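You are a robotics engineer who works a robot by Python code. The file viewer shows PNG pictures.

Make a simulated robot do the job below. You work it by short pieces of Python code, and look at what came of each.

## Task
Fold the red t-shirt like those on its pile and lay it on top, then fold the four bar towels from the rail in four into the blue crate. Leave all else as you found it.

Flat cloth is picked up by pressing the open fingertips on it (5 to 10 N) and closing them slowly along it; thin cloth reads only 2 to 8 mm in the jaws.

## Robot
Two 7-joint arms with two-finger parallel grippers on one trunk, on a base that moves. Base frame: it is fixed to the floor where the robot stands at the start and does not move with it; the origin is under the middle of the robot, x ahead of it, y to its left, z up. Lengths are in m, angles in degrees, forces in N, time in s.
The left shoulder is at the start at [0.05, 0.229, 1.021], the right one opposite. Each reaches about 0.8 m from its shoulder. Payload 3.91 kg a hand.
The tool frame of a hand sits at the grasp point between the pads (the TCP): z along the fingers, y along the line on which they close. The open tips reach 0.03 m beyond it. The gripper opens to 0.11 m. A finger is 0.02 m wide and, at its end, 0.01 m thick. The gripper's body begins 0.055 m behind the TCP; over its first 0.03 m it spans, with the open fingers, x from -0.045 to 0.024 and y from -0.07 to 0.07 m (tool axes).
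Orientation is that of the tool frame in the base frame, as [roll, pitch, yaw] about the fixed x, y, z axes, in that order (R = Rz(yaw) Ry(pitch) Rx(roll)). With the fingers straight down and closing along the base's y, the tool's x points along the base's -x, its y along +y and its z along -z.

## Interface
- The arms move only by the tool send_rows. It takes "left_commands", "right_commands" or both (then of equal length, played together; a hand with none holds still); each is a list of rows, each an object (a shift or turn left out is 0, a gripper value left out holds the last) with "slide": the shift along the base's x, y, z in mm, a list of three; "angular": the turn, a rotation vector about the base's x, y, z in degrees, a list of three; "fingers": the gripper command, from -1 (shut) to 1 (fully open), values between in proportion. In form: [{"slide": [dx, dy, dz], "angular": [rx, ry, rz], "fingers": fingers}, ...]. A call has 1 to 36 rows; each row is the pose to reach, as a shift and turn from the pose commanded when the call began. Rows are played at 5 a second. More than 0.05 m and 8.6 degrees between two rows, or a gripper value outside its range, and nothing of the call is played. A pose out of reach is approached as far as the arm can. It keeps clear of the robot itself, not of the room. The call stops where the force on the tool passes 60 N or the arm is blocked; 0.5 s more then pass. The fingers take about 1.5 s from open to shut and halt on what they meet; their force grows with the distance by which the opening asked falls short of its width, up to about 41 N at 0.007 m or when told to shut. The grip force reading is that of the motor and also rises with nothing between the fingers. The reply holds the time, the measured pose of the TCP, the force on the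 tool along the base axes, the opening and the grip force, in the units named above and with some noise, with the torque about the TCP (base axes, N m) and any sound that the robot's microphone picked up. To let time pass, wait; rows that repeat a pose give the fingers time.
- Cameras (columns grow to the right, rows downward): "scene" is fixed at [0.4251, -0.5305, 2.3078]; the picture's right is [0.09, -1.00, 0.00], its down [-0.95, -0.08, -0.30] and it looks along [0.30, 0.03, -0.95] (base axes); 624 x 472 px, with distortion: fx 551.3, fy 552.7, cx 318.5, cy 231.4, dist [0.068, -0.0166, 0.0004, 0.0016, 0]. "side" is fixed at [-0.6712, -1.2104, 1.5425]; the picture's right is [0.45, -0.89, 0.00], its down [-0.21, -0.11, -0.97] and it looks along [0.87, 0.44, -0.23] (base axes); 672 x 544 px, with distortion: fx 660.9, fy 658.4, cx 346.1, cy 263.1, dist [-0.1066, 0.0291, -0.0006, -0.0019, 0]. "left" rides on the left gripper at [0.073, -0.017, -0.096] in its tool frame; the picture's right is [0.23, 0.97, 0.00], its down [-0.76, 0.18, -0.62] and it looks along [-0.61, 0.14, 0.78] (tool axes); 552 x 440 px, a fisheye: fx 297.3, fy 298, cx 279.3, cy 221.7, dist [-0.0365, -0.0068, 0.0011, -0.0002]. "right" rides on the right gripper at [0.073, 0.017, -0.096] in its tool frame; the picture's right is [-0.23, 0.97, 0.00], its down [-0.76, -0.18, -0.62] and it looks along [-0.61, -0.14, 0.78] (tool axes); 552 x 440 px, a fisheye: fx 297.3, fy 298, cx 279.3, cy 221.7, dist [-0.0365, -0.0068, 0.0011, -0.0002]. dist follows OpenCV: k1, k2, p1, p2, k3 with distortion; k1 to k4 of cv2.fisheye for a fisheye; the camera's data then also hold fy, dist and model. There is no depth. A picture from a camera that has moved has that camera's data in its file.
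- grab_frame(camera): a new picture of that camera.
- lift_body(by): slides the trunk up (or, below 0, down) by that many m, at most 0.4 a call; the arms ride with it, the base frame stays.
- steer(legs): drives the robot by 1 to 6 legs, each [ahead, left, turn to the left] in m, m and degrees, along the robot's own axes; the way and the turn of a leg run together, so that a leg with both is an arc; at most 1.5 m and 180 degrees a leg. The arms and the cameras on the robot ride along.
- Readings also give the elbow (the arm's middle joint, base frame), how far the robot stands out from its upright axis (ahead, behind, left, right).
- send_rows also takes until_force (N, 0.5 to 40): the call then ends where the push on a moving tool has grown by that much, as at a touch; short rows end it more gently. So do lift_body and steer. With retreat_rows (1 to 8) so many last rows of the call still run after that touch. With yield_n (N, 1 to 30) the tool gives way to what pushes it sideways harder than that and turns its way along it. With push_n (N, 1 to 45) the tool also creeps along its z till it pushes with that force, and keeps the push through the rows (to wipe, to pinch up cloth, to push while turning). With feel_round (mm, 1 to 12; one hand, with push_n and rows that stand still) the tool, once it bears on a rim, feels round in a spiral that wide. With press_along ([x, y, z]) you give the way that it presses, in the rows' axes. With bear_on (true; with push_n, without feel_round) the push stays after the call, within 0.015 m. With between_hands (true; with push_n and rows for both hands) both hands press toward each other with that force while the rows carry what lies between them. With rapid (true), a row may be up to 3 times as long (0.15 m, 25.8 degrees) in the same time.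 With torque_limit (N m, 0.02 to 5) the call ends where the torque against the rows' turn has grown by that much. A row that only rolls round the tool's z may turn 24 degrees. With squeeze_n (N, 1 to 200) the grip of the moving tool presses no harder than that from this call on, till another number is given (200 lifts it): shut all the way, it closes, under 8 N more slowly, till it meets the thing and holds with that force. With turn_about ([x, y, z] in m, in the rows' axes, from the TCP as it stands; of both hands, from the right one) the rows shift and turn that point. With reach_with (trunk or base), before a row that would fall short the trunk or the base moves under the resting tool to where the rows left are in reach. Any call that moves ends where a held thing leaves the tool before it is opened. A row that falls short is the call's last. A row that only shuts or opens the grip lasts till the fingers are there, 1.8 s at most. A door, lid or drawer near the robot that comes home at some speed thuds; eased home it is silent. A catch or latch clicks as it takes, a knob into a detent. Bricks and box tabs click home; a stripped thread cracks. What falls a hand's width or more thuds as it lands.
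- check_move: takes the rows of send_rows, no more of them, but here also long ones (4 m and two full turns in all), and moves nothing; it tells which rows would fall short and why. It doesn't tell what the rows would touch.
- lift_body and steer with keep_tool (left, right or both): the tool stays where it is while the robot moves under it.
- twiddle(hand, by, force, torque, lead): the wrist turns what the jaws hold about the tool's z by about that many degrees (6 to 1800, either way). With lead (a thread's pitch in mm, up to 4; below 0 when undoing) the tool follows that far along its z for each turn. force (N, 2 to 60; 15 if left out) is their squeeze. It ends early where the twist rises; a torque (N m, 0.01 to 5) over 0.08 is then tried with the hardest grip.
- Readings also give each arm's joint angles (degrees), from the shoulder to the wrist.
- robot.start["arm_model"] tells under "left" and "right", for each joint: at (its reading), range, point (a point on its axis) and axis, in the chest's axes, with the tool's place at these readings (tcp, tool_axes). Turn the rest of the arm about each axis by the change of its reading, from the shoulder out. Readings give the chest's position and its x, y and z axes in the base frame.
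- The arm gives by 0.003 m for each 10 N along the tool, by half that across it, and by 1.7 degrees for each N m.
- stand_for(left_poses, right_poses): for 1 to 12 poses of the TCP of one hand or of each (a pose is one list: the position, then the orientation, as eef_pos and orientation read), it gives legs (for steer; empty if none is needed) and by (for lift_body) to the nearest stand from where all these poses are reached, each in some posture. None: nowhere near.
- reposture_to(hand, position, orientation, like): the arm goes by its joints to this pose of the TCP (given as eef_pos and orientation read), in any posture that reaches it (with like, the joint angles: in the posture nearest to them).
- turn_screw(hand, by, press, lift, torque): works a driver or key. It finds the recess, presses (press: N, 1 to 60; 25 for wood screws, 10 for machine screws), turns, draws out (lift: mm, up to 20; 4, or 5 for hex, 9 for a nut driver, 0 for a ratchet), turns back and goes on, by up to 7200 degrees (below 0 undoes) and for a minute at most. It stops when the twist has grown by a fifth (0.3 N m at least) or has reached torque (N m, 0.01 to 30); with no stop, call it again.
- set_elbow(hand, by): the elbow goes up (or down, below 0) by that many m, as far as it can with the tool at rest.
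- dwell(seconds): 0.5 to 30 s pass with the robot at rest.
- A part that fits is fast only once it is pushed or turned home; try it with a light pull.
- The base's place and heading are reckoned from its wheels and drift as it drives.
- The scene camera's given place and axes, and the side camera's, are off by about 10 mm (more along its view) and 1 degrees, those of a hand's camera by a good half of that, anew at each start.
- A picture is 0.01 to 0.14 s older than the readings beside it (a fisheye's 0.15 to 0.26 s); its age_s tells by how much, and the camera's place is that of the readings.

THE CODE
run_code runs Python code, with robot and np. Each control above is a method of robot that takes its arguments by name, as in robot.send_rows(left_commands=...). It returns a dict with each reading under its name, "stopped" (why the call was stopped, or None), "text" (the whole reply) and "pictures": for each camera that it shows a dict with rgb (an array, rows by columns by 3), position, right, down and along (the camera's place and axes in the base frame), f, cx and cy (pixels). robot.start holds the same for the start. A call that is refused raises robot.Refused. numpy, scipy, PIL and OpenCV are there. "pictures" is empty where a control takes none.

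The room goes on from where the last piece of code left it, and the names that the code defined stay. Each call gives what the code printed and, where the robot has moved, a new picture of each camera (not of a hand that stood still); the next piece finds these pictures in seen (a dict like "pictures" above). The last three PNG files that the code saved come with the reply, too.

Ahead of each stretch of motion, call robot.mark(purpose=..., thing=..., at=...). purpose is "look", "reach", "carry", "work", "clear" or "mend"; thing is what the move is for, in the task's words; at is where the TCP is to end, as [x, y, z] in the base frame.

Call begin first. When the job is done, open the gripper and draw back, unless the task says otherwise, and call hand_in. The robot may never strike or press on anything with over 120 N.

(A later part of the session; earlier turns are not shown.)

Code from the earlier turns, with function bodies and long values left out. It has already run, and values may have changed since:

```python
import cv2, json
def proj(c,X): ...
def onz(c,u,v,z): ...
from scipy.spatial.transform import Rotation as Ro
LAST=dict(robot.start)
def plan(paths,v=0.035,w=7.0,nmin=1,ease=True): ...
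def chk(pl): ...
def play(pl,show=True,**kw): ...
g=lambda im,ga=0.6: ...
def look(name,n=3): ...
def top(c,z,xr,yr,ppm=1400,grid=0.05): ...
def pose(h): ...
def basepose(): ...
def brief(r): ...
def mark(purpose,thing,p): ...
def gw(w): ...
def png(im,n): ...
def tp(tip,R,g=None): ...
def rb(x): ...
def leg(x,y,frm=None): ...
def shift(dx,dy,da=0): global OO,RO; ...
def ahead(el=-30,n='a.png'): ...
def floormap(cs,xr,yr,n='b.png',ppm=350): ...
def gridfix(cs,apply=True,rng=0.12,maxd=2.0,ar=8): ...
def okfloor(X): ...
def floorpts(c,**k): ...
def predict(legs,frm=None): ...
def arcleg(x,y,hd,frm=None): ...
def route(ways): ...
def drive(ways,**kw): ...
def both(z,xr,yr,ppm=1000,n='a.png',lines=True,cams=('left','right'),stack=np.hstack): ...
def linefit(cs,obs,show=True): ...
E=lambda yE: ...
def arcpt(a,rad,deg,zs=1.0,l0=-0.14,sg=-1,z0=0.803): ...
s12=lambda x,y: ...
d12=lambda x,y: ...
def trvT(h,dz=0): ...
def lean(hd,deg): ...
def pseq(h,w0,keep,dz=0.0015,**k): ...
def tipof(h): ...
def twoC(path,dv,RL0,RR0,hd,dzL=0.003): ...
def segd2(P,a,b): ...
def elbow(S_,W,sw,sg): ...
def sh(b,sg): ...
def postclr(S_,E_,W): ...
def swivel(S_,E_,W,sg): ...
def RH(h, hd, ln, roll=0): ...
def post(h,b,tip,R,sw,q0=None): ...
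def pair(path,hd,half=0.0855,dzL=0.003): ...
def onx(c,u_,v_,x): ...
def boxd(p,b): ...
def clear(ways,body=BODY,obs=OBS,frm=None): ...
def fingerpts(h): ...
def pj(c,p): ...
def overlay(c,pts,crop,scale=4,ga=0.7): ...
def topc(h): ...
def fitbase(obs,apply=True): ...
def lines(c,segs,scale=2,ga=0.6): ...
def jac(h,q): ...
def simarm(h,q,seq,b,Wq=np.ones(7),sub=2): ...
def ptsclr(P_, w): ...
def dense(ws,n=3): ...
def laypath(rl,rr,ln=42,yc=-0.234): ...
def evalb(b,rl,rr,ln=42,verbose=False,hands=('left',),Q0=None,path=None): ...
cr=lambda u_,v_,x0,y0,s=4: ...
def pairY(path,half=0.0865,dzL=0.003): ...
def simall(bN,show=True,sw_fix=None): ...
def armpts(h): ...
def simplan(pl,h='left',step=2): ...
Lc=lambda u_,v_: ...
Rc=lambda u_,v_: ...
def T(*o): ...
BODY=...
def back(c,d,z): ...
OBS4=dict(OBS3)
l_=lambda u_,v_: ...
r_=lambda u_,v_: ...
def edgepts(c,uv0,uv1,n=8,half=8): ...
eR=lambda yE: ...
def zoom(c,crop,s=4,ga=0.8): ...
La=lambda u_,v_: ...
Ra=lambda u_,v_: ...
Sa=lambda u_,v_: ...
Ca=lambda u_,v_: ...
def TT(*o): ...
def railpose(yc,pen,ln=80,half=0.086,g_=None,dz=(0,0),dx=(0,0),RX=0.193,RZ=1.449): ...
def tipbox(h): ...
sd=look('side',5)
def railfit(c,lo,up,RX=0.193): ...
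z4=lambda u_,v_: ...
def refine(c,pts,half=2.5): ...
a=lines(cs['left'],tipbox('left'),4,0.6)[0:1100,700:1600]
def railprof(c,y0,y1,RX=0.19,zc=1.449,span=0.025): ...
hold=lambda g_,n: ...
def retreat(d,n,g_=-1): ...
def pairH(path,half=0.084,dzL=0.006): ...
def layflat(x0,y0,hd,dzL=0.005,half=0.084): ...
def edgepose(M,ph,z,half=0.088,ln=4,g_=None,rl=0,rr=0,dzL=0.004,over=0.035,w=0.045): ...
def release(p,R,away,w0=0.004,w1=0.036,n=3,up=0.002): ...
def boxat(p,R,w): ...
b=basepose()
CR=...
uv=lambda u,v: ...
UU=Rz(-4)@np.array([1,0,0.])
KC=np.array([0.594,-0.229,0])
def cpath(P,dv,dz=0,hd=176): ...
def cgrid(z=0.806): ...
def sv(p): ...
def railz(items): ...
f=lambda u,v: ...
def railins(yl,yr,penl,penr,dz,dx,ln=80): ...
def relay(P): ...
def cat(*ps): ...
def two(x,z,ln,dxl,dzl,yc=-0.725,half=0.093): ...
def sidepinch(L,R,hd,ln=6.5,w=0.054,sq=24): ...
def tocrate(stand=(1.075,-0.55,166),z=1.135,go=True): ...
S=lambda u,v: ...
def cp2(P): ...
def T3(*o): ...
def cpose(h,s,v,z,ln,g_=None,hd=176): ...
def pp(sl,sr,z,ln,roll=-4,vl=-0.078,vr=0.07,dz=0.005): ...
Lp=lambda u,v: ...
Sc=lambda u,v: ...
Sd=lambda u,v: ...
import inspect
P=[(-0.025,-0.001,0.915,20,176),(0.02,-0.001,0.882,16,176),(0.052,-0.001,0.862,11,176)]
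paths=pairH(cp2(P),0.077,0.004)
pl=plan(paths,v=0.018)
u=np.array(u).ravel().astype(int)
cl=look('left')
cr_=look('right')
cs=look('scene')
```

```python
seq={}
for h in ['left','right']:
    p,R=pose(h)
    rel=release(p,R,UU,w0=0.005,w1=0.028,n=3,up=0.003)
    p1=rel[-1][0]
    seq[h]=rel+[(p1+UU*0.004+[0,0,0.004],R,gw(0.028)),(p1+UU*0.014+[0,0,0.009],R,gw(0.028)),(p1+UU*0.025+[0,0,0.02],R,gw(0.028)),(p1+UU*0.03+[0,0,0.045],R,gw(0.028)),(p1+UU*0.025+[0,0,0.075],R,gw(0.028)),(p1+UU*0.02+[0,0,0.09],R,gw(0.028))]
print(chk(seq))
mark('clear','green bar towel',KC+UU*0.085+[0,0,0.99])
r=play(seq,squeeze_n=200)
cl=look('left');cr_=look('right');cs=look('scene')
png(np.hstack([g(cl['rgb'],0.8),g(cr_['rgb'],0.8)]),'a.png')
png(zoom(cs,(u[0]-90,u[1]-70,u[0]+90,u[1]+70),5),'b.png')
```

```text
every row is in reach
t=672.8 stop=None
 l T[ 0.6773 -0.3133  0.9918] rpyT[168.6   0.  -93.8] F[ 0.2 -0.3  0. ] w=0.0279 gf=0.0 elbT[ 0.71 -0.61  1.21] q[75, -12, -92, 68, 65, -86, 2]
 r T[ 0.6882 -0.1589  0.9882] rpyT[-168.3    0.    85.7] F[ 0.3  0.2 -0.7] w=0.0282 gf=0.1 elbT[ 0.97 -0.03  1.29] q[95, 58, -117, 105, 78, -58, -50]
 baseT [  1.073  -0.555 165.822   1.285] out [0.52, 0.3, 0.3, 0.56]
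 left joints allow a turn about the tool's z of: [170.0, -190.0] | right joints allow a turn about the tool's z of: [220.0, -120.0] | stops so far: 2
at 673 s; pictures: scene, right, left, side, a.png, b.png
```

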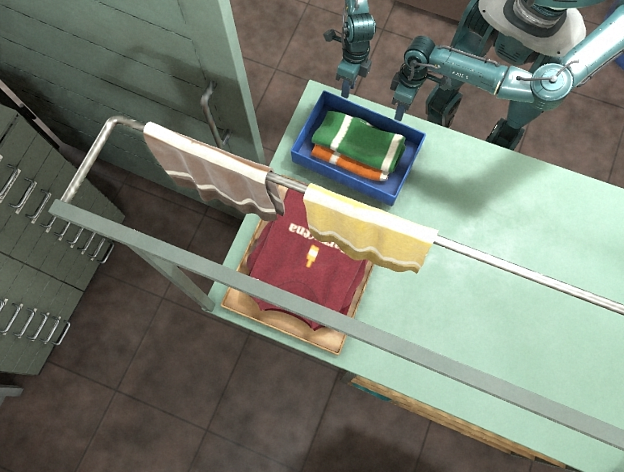

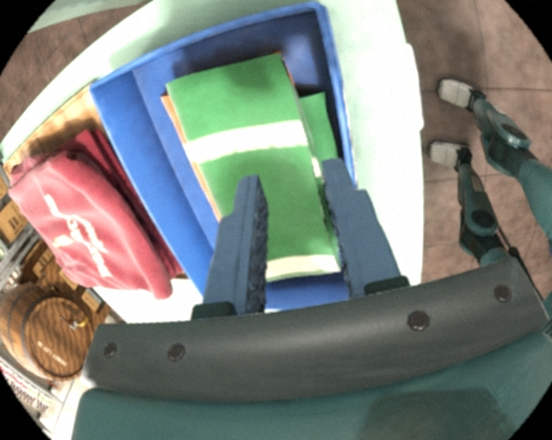

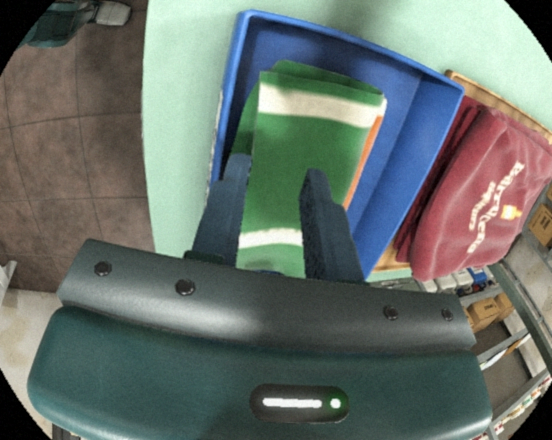

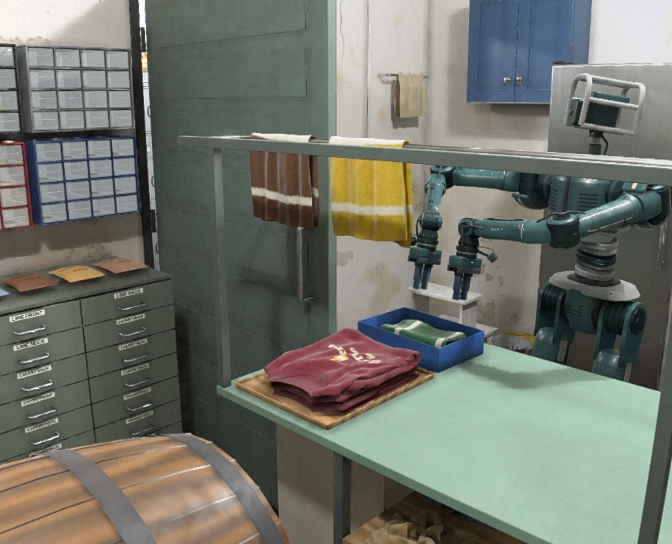

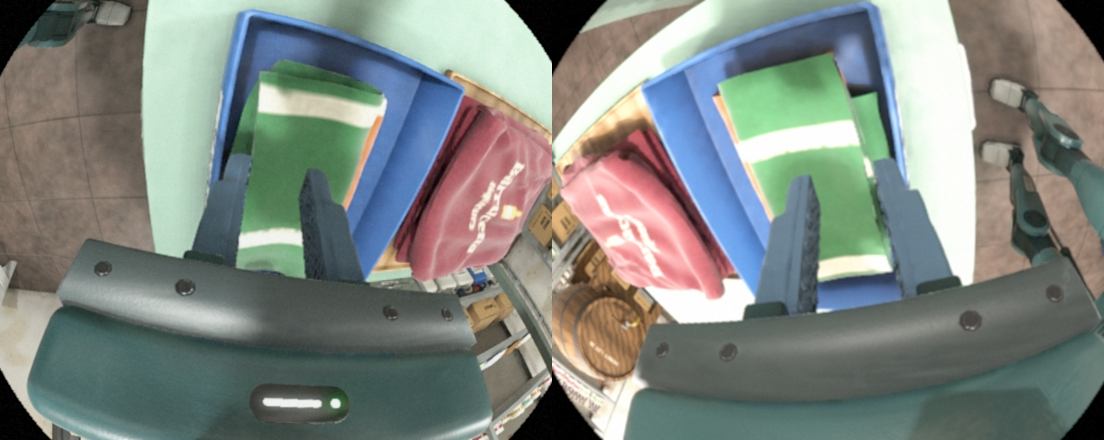

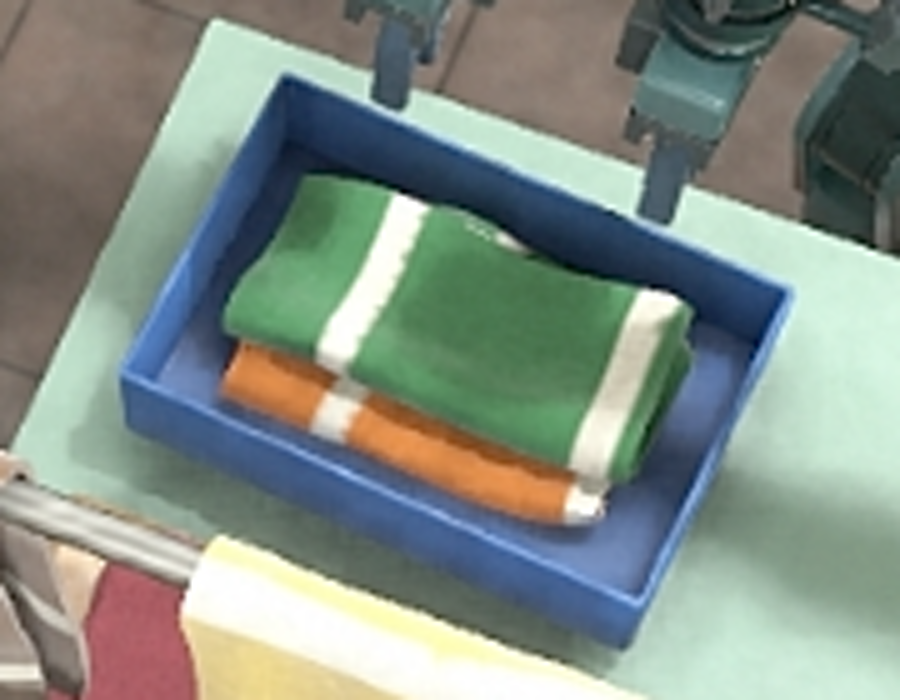

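```python
xr=(0.47,0.72); yr=(-0.40,-0.06)
a=top(cl,0.848,xr,yr,1600); b=top(cr_,0.848,xr,yr,1600); c3=top(cs,0.848,xr,yr,1600)
png(np.hstack([a,b,c3]) if a.shape[1]<700 else np.vstack([a,b,c3]),'a.png'); print(a.shape)
sd=look('side',5)
u2=np.array(pj(sd,KC+[0,0,0.84])).ravel().astype(int)
png(zoom(sd,(u2[0]-70,u2[1]-45,u2[0]+70,u2[1]+45),7),'b.png')
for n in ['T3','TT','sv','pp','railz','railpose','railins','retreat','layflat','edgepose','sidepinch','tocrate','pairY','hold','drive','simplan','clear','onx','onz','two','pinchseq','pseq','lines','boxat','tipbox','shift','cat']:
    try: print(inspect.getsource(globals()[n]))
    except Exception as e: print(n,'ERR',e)
```

```text
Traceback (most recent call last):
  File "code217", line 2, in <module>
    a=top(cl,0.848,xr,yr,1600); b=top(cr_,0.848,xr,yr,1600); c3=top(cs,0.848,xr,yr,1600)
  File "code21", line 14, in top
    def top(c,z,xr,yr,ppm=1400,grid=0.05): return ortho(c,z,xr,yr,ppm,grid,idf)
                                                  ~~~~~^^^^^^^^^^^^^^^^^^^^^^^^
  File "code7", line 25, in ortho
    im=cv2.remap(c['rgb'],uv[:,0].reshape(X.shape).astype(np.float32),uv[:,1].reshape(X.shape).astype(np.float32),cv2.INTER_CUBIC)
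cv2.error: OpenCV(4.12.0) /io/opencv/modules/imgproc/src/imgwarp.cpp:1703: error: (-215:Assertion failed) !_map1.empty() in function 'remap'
at 673 s; pictures: none, as the robot has not moved
```

```python
xr=(0.72,0.47); yr=(-0.06,-0.40)
a=top(cl,0.848,xr,yr,1400); b=top(cr_,0.848,xr,yr,1400); c3=top(cs,0.848,xr,yr,1400)
png(np.hstack([a,b,c3]),'a.png'); print(a.shape)
sd=look('side',5)
u2=np.array(pj(sd,KC+[0,0,0.84])).ravel().astype(int)
png(zoom(sd,(u2[0]-70,u2[1]-45,u2[0]+70,u2[1]+45),7),'b.png')
png(np.hstack([zoom(cl,(200,0,480,280),3),zoom(cr_,(100,0,380,280),3)]),'c.png')
```

```text
Traceback (most recent call last):
  File "code219", line 2, in <module>
    a=top(cl,0.848,xr,yr,1400); b=top(cr_,0.848,xr,yr,1400); c3=top(cs,0.848,xr,yr,1400)
  File "code21", line 14, in top
    def top(c,z,xr,yr,ppm=1400,grid=0.05): return ortho(c,z,xr,yr,ppm,grid,idf)
                                                  ~~~~~^^^^^^^^^^^^^^^^^^^^^^^^
  File "code7", line 25, in ortho
    im=cv2.remap(c['rgb'],uv[:,0].reshape(X.shape).astype(np.float32),uv[:,1].reshape(X.shape).astype(np.float32),cv2.INTER_CUBIC)
cv2.error: OpenCV(4.12.0) /io/opencv/modules/imgproc/src/imgwarp.cpp:1703: error: (-215:Assertion failed) !_map1.empty() in function 'remap'
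at 673 s; pictures: none, as the robot has not moved
```

```python
xr=(0.47,0.72); yr=(-0.06,-0.40)
a=top(cl,0.848,xr,yr,1400); b=top(cr_,0.848,xr,yr,1400); c3=top(cs,0.848,xr,yr,1400)
png(np.hstack([a,b,c3]),'a.png'); print(a.shape)
sd=look('side',5)
u2=np.array(pj(sd,KC+[0,0,0.84])).ravel().astype(int)
png(zoom(sd,(u2[0]-70,u2[1]-45,u2[0]+70,u2[1]+45),7),'b.png')
png(np.hstack([zoom(cl,(200,0,480,280),3),zoom(cr_,(100,0,380,280),3)]),'c.png')
```

```text
(350, 477, 3)
at 673 s; pictures: a.png, b.png, c.png
```

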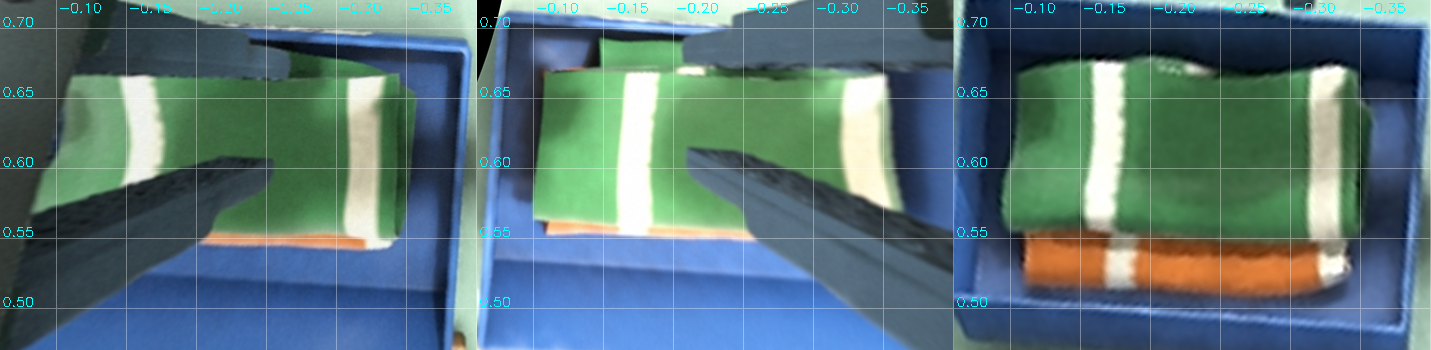

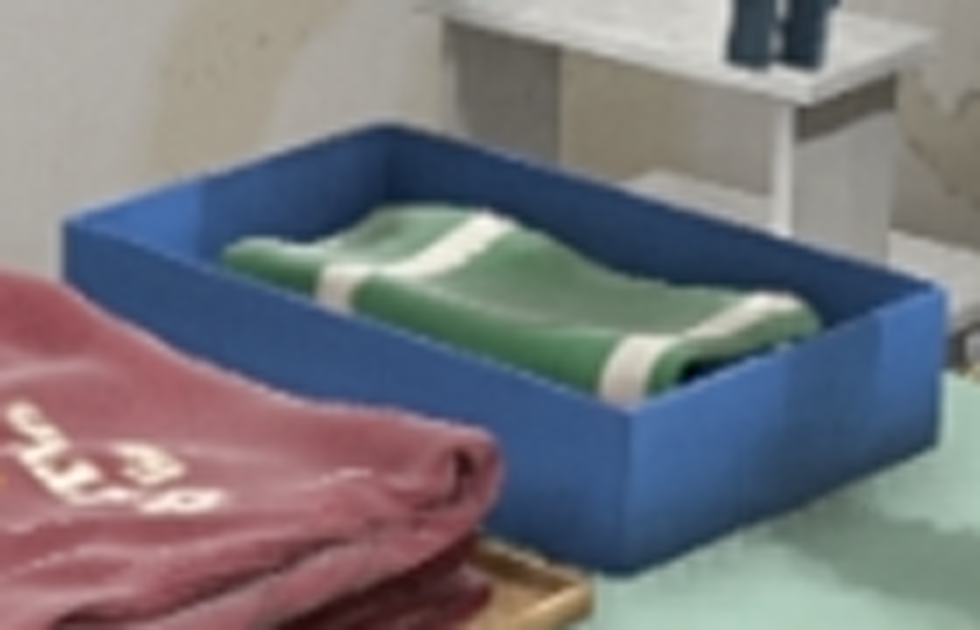

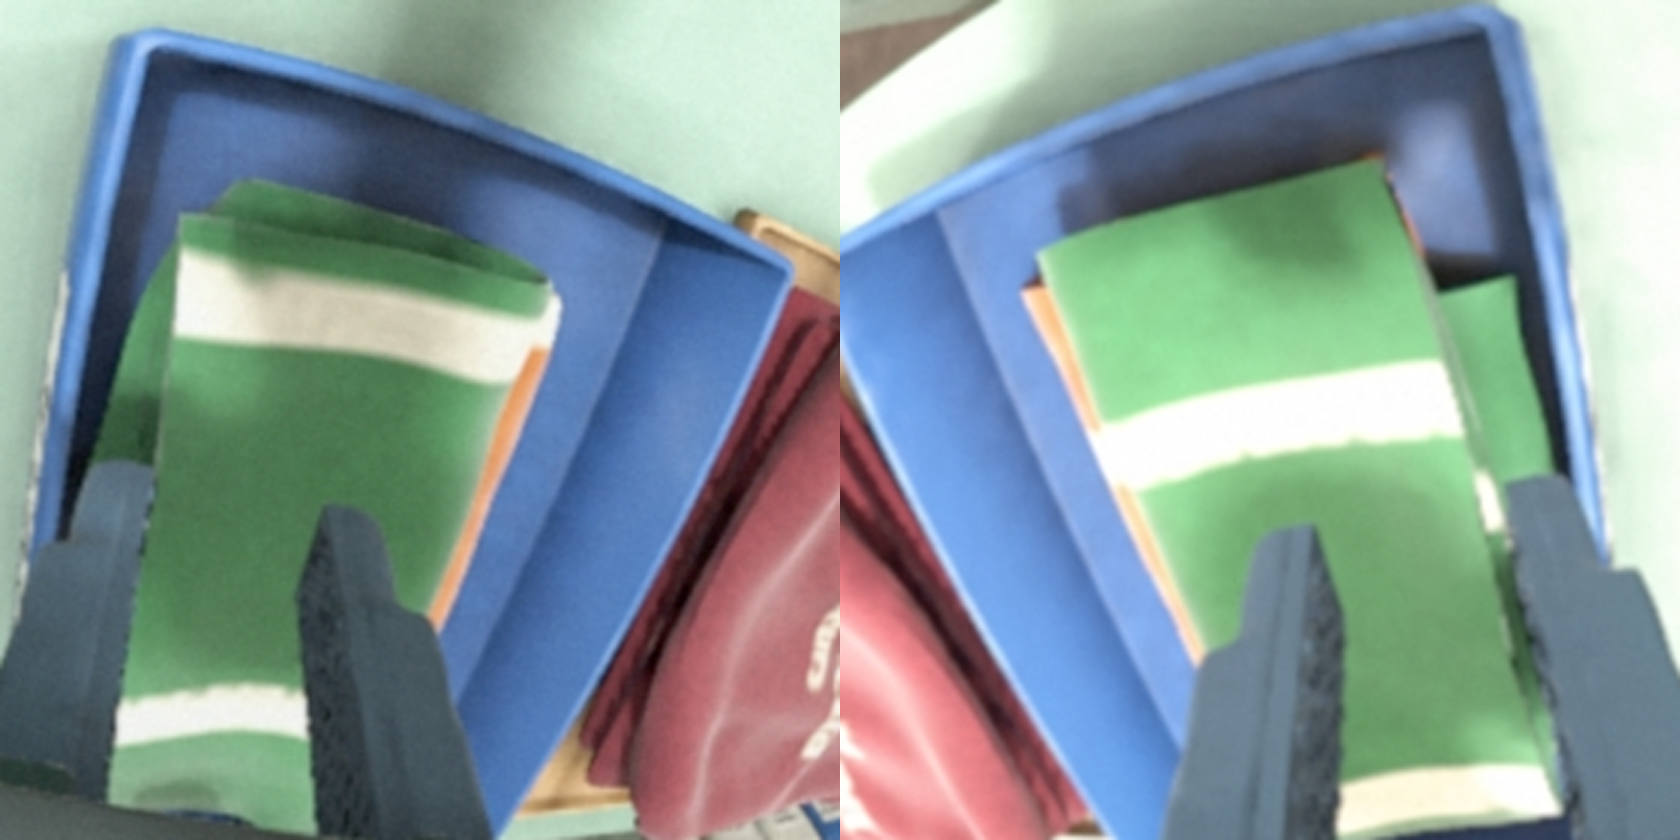

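```python
clear([(0.957,-0.71,177)],BODY[:1],OBS4)
mark('reach','yellow bar towel',[0.2,-0.39,1.46])
r=drive([(0.957,-0.71,177)])
cl=look('left');cr_=look('right');cs=look('scene')
TE=[((0.775,-1.148,0.799),(0.775,0,0.799)),((0.775,0,0.799),(0,0,0.799))]+[(CR[i],CR[(i+1)%4]) for i in range(4)]
png(np.hstack([lines(cl,TE,1.6),lines(cr_,TE,1.6)]),'a.png')
```

```text
(0.957, -0.71, 177) [ 0.09  0.17 11.18] {'legF': (0.139, 0), 'ped': (0.019, 0), 'handle': (0.076, 0)}
[[0.092, 0.171, 11.178]]
odo vs commanded [0.001 0.002 0.091]
t=675.1 stop=None
 l T[ 0.5208 -0.5506  0.9918] rpyT[168.6   0.  -82.7] F[ 0.7 -0.4  0. ] w=0.0279 gf=0.0 elbT[ 0.61 -0.84  1.21] q[75, -12, -92, 68, 65, -86, 2]
 r T[ 0.5018 -0.3972  0.9878] rpyT[-168.3    0.    96.8] F[ 0.4  1.  -0.4] w=0.0282 gf=0.0 elbT[ 0.75 -0.22  1.29] q[95, 58, -117, 105, 78, -58, -50]
 baseT [  0.956  -0.712 176.909   1.286] out [0.52, 0.3, 0.3, 0.56]
 stops so far: 2
at 675 s; pictures: scene, right, left, side, a.png
```

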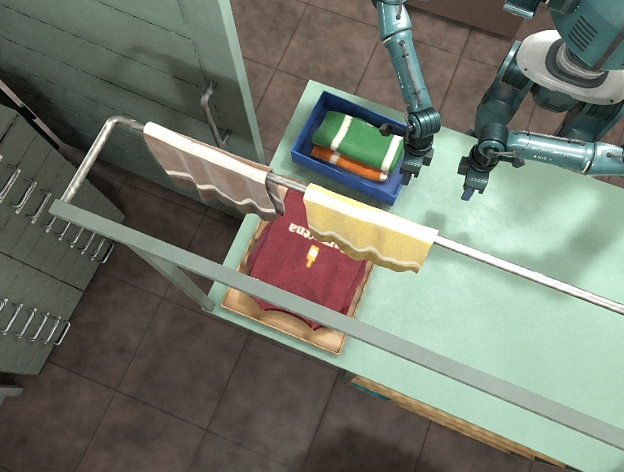

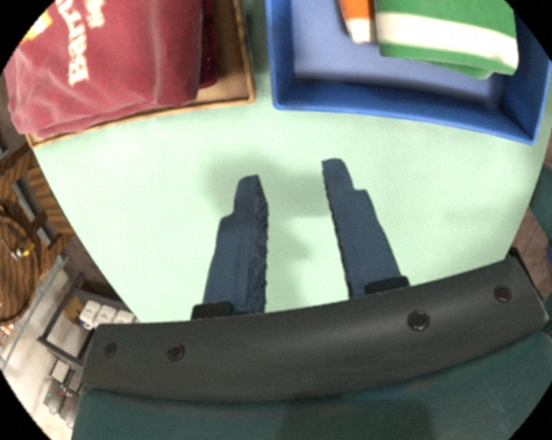

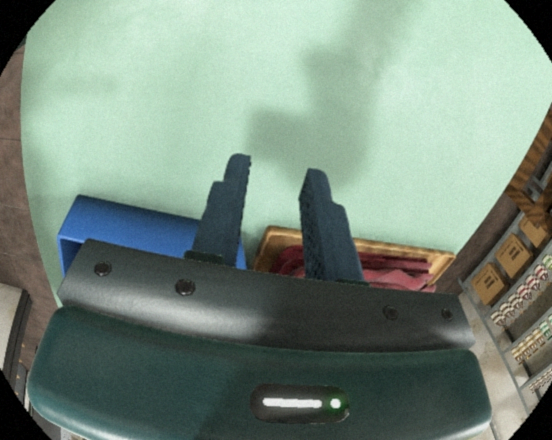

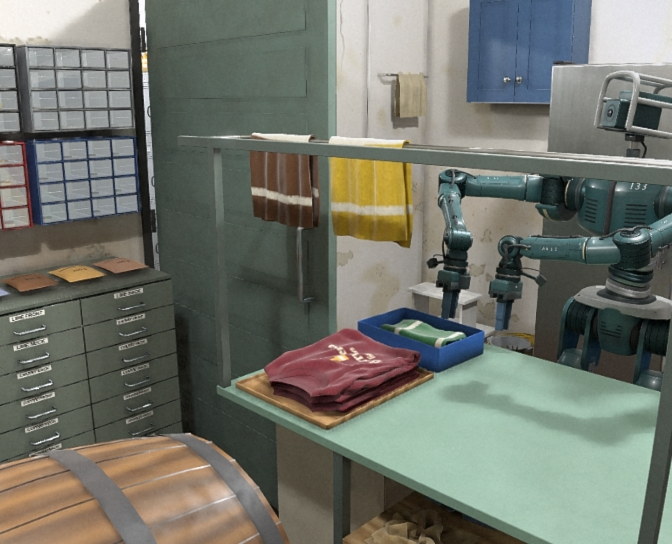

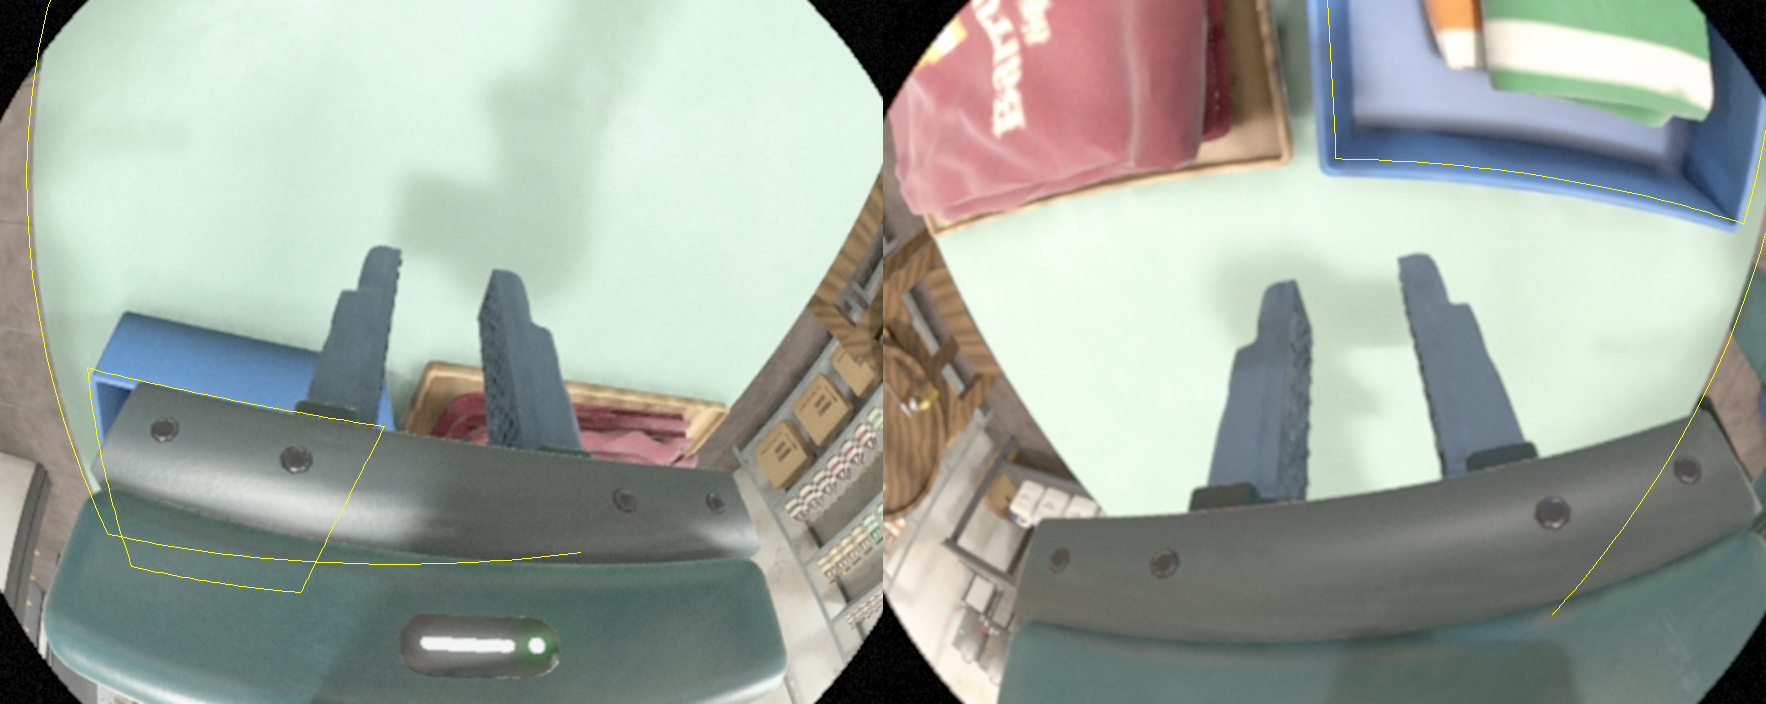

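```python
print(np.round(CR,4))
for c,pts in ((cr_,[((1322-883)/1.6-.5,173/1.6-.5),((1739-883)/1.6-.5,230/1.6-.5)]),(cl,[(92/1.6-.5,373/1.6-.5)])):
    for p_ in pts: print(onz(c,*p_,0.871).round(4))
for p_ in [(34/1.6,200/1.6),(44/1.6,20/1.6),(70/1.6,420/1.6)]: print(onz(cl,*p_,0.799).round(4))
sd=look('side',5)
png(zoom(sd,(240,120,430,260),6),'a.png'); png(zoom(cs,(280,165,450,285),6),'b.png')
```

```text
[[ 0.711 -0.076  0.871]
 [ 0.689 -0.398  0.871]
 [ 0.476 -0.383  0.871]
 [ 0.498 -0.059  0.871]]
[ 0.4688 -0.3896  0.871 ]
[ 0.6863 -0.402   0.871 ]
[ 0.6857 -0.3942  0.871 ]
[ 0.7668 -0.4769  0.799 ]
[ 0.7743 -0.609   0.799 ]
[ 0.7658 -0.2445  0.799 ]
at 675 s; pictures: a.png, b.png
```

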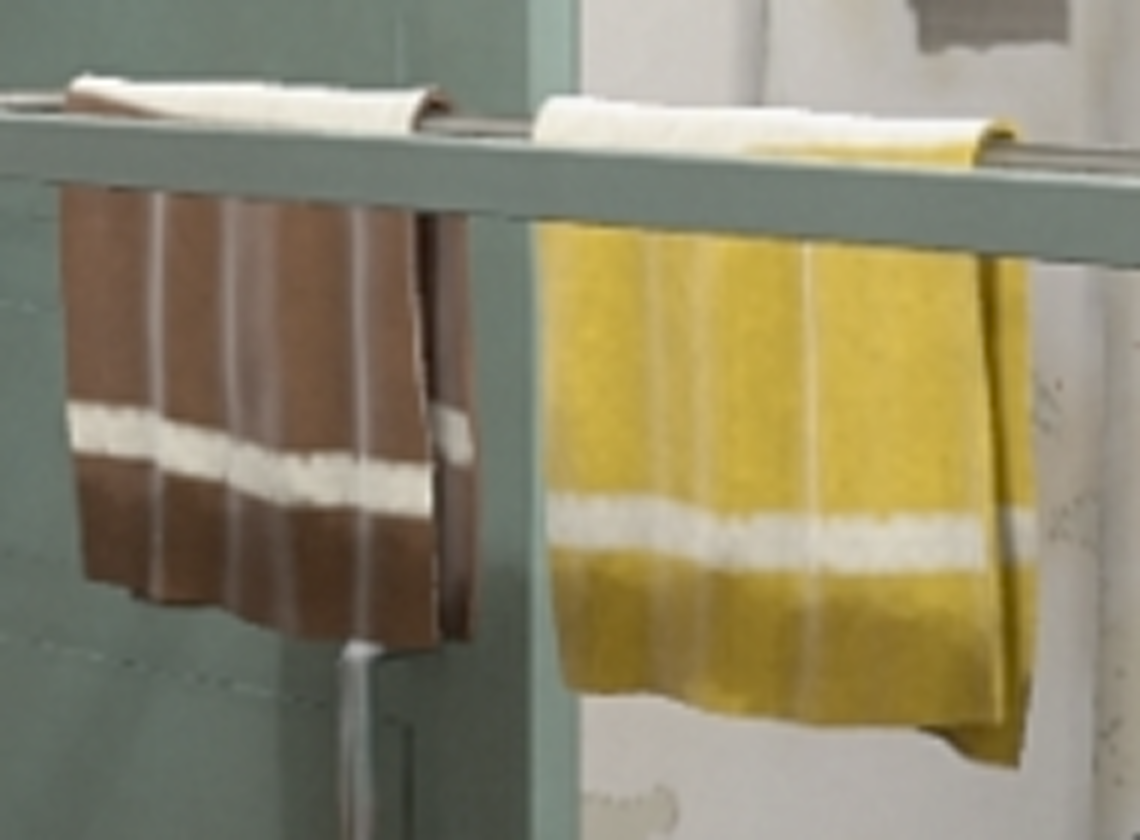

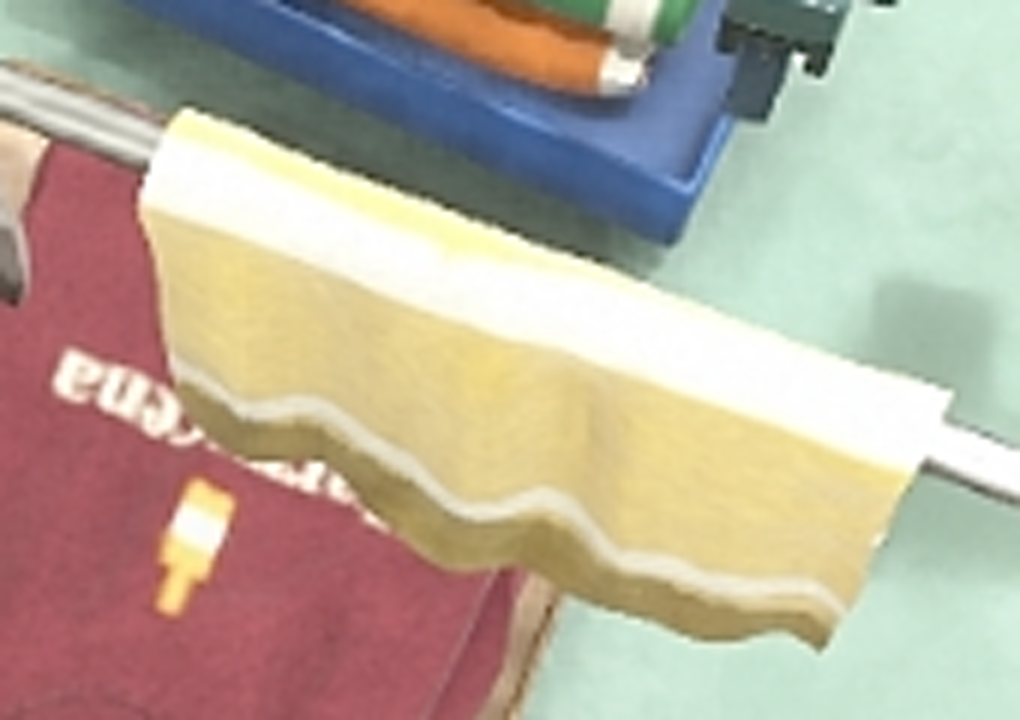

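```python
shift(0.005,0.003,0)
def crown(y,pen,gap,ln=68,w=0.10,yaw=0,h='right',RZ=1.445,RX=0.193,g_=None):
    R0=RH(h,180,ln); n=np.array([-np.cos(np.radians(ln)),0,np.sin(np.radians(ln))])
    R=Ro.from_rotvec(n*np.radians(yaw)).as_matrix()@R0
    tip=np.array([RX,y,RZ])+pen*R[:,2]-n*(w/2-0.012-gap)
    return tp(tip,R,g_)
print(LAST.keys())
b=basepose(); print(b)
for ln in (62,68,74):
  for yaw in (0,8):
    seq=[crown(-0.36,0.028,0,ln,yaw=yaw),crown(-0.51,0.028,0,ln,yaw=yaw),crown(-0.66,0.014,0,ln,yaw=yaw)]
    print(ln,yaw,[ (p-0.19*R[:,2]).round(3) for p,R,_ in seq], chk({'right':seq})[:300])
```

```text
dict_keys(['stopped', 'text', 't', 'left_eef_pos', 'left_orientation', 'left_ft_force', 'left_moment', 'left_gripper_width', 'left_finger_force', 'left_joint angles', 'left_elbow', 'right_eef_pos', 'right_orientation', 'right_ft_force', 'right_moment', 'right_gripper_width', 'right_finger_force', 'right_joint angles', 'right_elbow', 'trunk travel left (down, up)', 'robot x, y, heading', 'stands out', 'chest position', 'chest axes', 'pictures', 'arm_model', "right joints allow a turn about the tool's z of", 'stopped in row 5 (right hand)', 'left_mean force', 'right_mean force', 'cut short', 'stops so far', 'stopped in leg 3', "left joints allow a turn about the tool's z of", 'stopped in row 8 (left hand)', 'stopped in row 6 (left hand)', 'left hand out of reach, approached as far as the arm can', 'stopped in row 4 (left hand)', 'stopped in row 8 (right hand)', 'stopped in row 5 (left hand)', 'stopped in leg 2'])
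(np.float64(0.9609767574220093), np.float64(-0.7091821061422118), np.float64(176.9087387887915), np.float64(1.2857999999999994))
62 0 [array([ 0.38 , -0.36 ,  1.502]), array([ 0.38 , -0.51 ,  1.502]), array([ 0.393, -0.66 ,  1.508])] every row is in reach
62 8 [array([ 0.379, -0.333,  1.501]), array([ 0.379, -0.483,  1.501]), array([ 0.391, -0.631,  1.507])] every row is in reach
68 0 [array([ 0.385, -0.36 ,  1.482]), array([ 0.385, -0.51 ,  1.482]), array([ 0.398, -0.66 ,  1.487])] every row is in reach
68 8 [array([ 0.384, -0.333,  1.481]), array([ 0.384, -0.483,  1.481]), array([ 0.396, -0.631,  1.486])] every row is in reach
74 0 [array([ 0.388, -0.36 ,  1.461]), array([ 0.388, -0.51 ,  1.461]), array([ 0.401, -0.66 ,  1.465])] every row is in reach
74 8 [array([ 0.386, -0.333,  1.461]), array([ 0.386, -0.483,  1.461]), array([ 0.4  , -0.631,  1.465])] every row is in reach
at 675 s; pictures: scene, side
```

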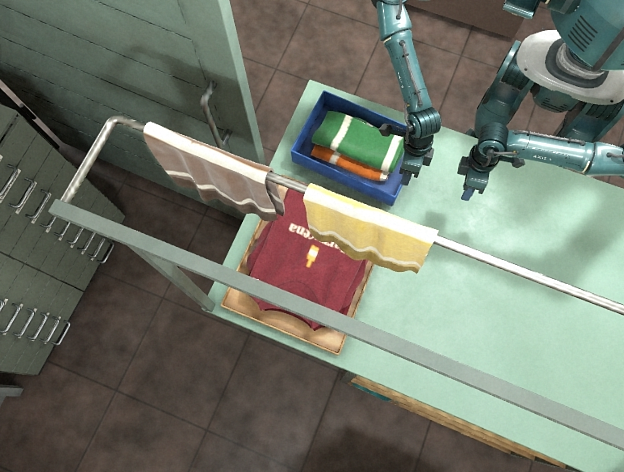

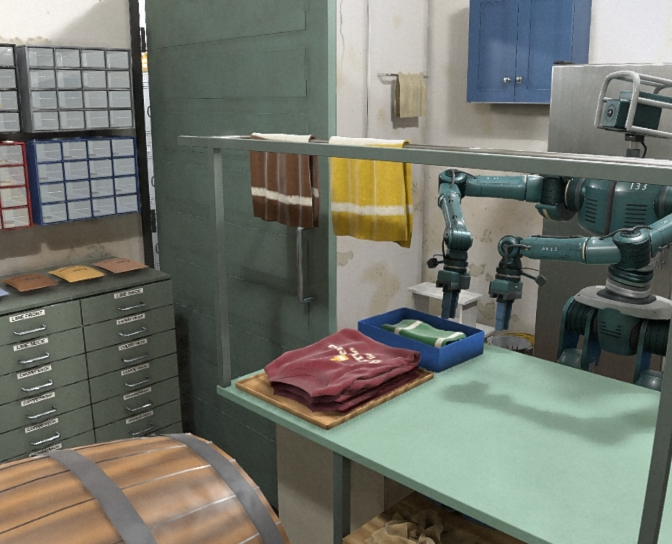

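```python
wl=railpose(-0.715,-0.065,half=0.083,g_=gw(0.04),dz=(0.0,0))['left']
paths={'right':[tp((0.46,-0.385,1.09),RH('right',183,33),gw(0.06)),tp((0.35,-0.37,1.34),RH('right',180,61),gw(0.10)),crown(-0.365,-0.055,0.012,68,g_=gw(0.10))],
       'left':[tp((0.48,-0.63,1.08),RH('left',183,33),gw(0.04)),tp((0.37,-0.76,1.34),RH('left',180,68),gw(0.04)),wl]}
pl=plan(paths,v=0.04,w=7.5); t=chk(pl); print(len(pl['left']),t)
if t.startswith('every'):
    mark('reach','yellow bar towel',crown(-0.365,0.028,0)[0])
    r=play(pl)
    cl=look('left');cr_=look('right')
    png(np.hstack([g(cl['rgb'],0.8),g(cr_['rgb'],0.8)]),'a.png')
    png(lines(cr_,[((0.193,0.05,1.449),(0.193,-0.9,1.449))],2,0.9),'b.png')
```

```text
17 every row is in reach
t=678.9 stop=None
 l T[ 0.2865 -0.7989  1.4686] rpyT[100.    0.  -89.9] F[ 0.5 -0.5 -1.7] w=0.0399 gf=0.1 elbT[ 0.63 -1.04  1.4 ] q[114, 25, -86, 79, 39, -66, -25]
 r T[ 0.2811 -0.366   1.455 ] rpyT[-112.4    0.1   89.9] F[ 2.4  0.3 -2.6] w=0.1002 gf=0.0 elbT[ 0.72 -0.28  1.41] q[119, 41, -94, 65, 77, -50, -62]
 baseT [  0.961  -0.71  176.92    1.285] out [0.75, 0.3, 0.41, 0.48]
 left joints allow a turn about the tool's z of: [170.0, -260.0] | right joints allow a turn about the tool's z of: [240.0, -110.0] | stops so far: 2
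at 679 s; pictures: scene, right, left, side, a.png, b.png
```

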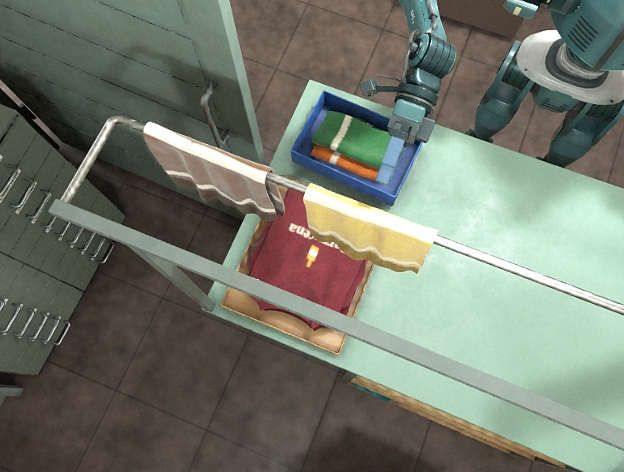

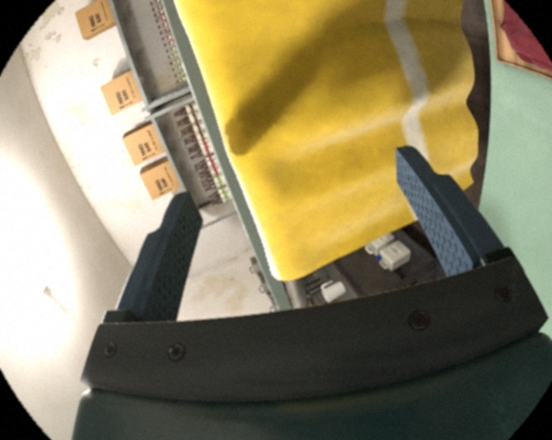

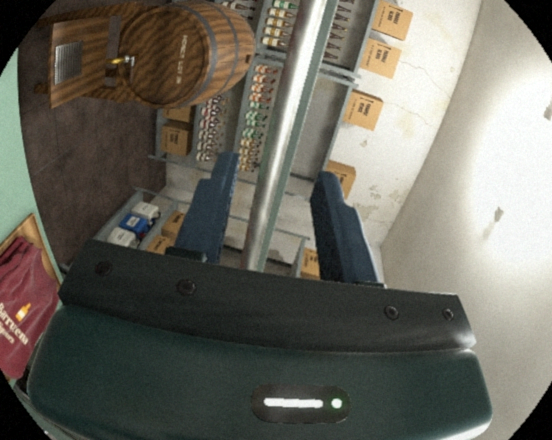

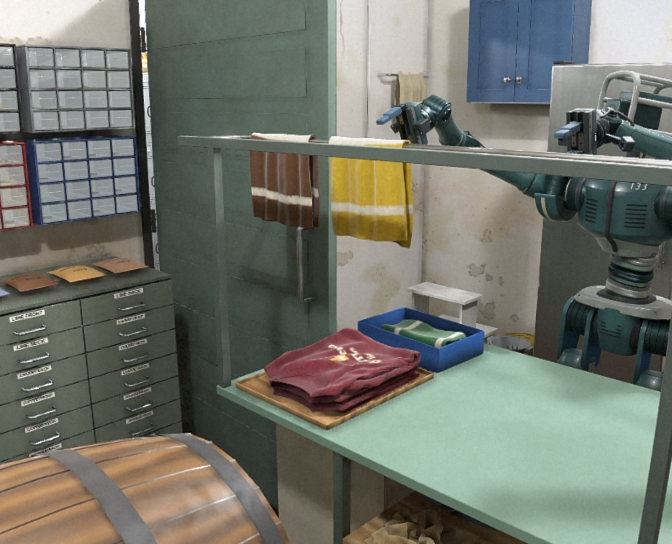

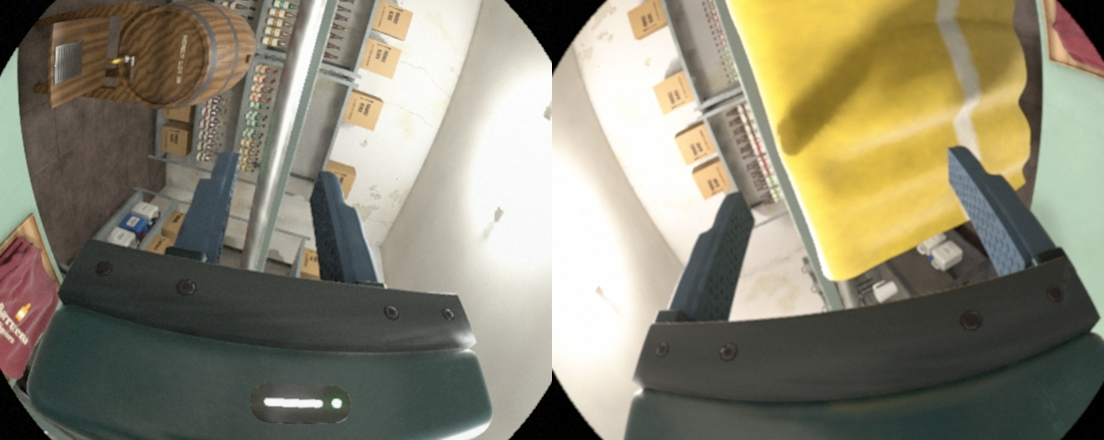

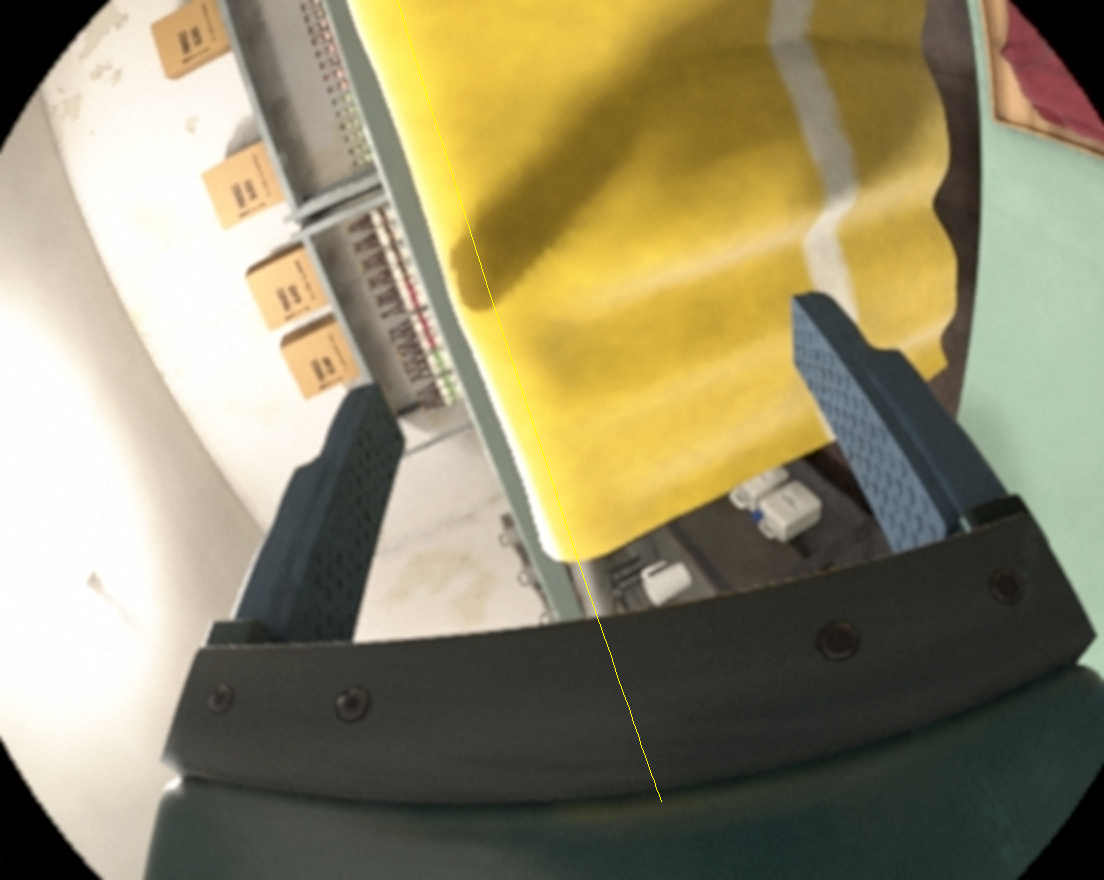

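```python
im=railz([(cl,-0.86,-0.78),(cr_,-0.50,-0.485),(cr_,-0.42,-0.32)]); png(im,'a.png')
print(onx(cr_,283,280,0.2).round(4))
def vortho(c,x,yr,zr,ppm=2000):
    ys=np.arange(yr[0],yr[1],-1/ppm); zs=np.arange(zr[1],zr[0],-1/ppm); Yg,Zg=np.meshgrid(ys,zs)
    Pn=np.stack([np.full(Yg.size,x),Yg.ravel(),Zg.ravel()],1)
    if c.get('model')=='fisheye': q=np.array(proj(c,Pn)).reshape(-1,2)
    else:
        Q=(Pn-c['position'])@np.array([c['right'],c['down'],c['along']]).T; x_=Q[:,0]/Q[:,2];y_=Q[:,1]/Q[:,2];r2=x_*x_+y_*y_;k=c['dist']; gg=1+k[0]*r2+k[1]*r2*r2
        q=np.stack([c['cx']+c['f']*(x_*gg+2*k[2]*x_*y_+k[3]*(r2+2*x_*x_)),c['cy']+c['fy']*(y_*gg+k[2]*(r2+2*y_*y_)+2*k[3]*x_*y_)],1)
    im=cv2.remap(c['rgb'],q[:,0].reshape(Yg.shape).astype(np.float32),q[:,1].reshape(Yg.shape).astype(np.float32),cv2.INTER_CUBIC); ov=im.copy()
    for z_ in np.arange(np.ceil(zr[0]/0.02)*0.02,zr[1],0.02):
        r_=int(round((zr[1]-z_)*ppm)); cv2.line(ov,(0,r_),(im.shape[1],r_),(255,255,255),1)
        for I in (im,ov): cv2.putText(I,'%.2f'%z_,(2,r_-2),0,.45,(0,255,255),1)
    for y_ in np.arange(np.ceil(yr[1]/0.05)*0.05,yr[0],0.05):
        r_=int(round((yr[0]-y_)*ppm)); cv2.line(ov,(r_,0),(r_,im.shape[0]),(255,255,255),1)
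        for I in (im,ov): cv2.putText(I,'%.2f'%y_,(r_+2,12),0,.45,(0,255,255),1)
    return cv2.addWeighted(im,.7,ov,.3,0)
png(np.hstack([vortho(cr_,0.208,(-0.2,-0.52),(1.17,1.48)),vortho(sd,0.178,(-0.2,-0.52),(1.17,1.48))]),'b.png')
```

```text
[ 0.3883 -0.8738  1.4685] [(1.4284, 7.0), (1.4312, 4.8), (1.4332, 3.5), (1.4352, 6.2), (1.4432, 4.4), (1.4456, 6.8), (1.4538, 14.3), (1.4592, 4.9), (1.4618, 22.6), (1.4674, 10.6)]
[ 0.3677 -0.2946  1.4794] [(1.4536, 5.3), (1.4558, 4.2), (1.4596, 5.7), (1.4668, 6.0), (1.4692, 6.5), (1.473, 7.4)]
[ 0.3677 -0.2946  1.4794] [(1.4578, 6.6), (1.4608, 19.7), (1.4676, 17.4), (1.4712, 12.4), (1.473, 14.8)]
[ 0.2    -0.4848  1.455 ]
at 679 s; pictures: a.png, b.png
```

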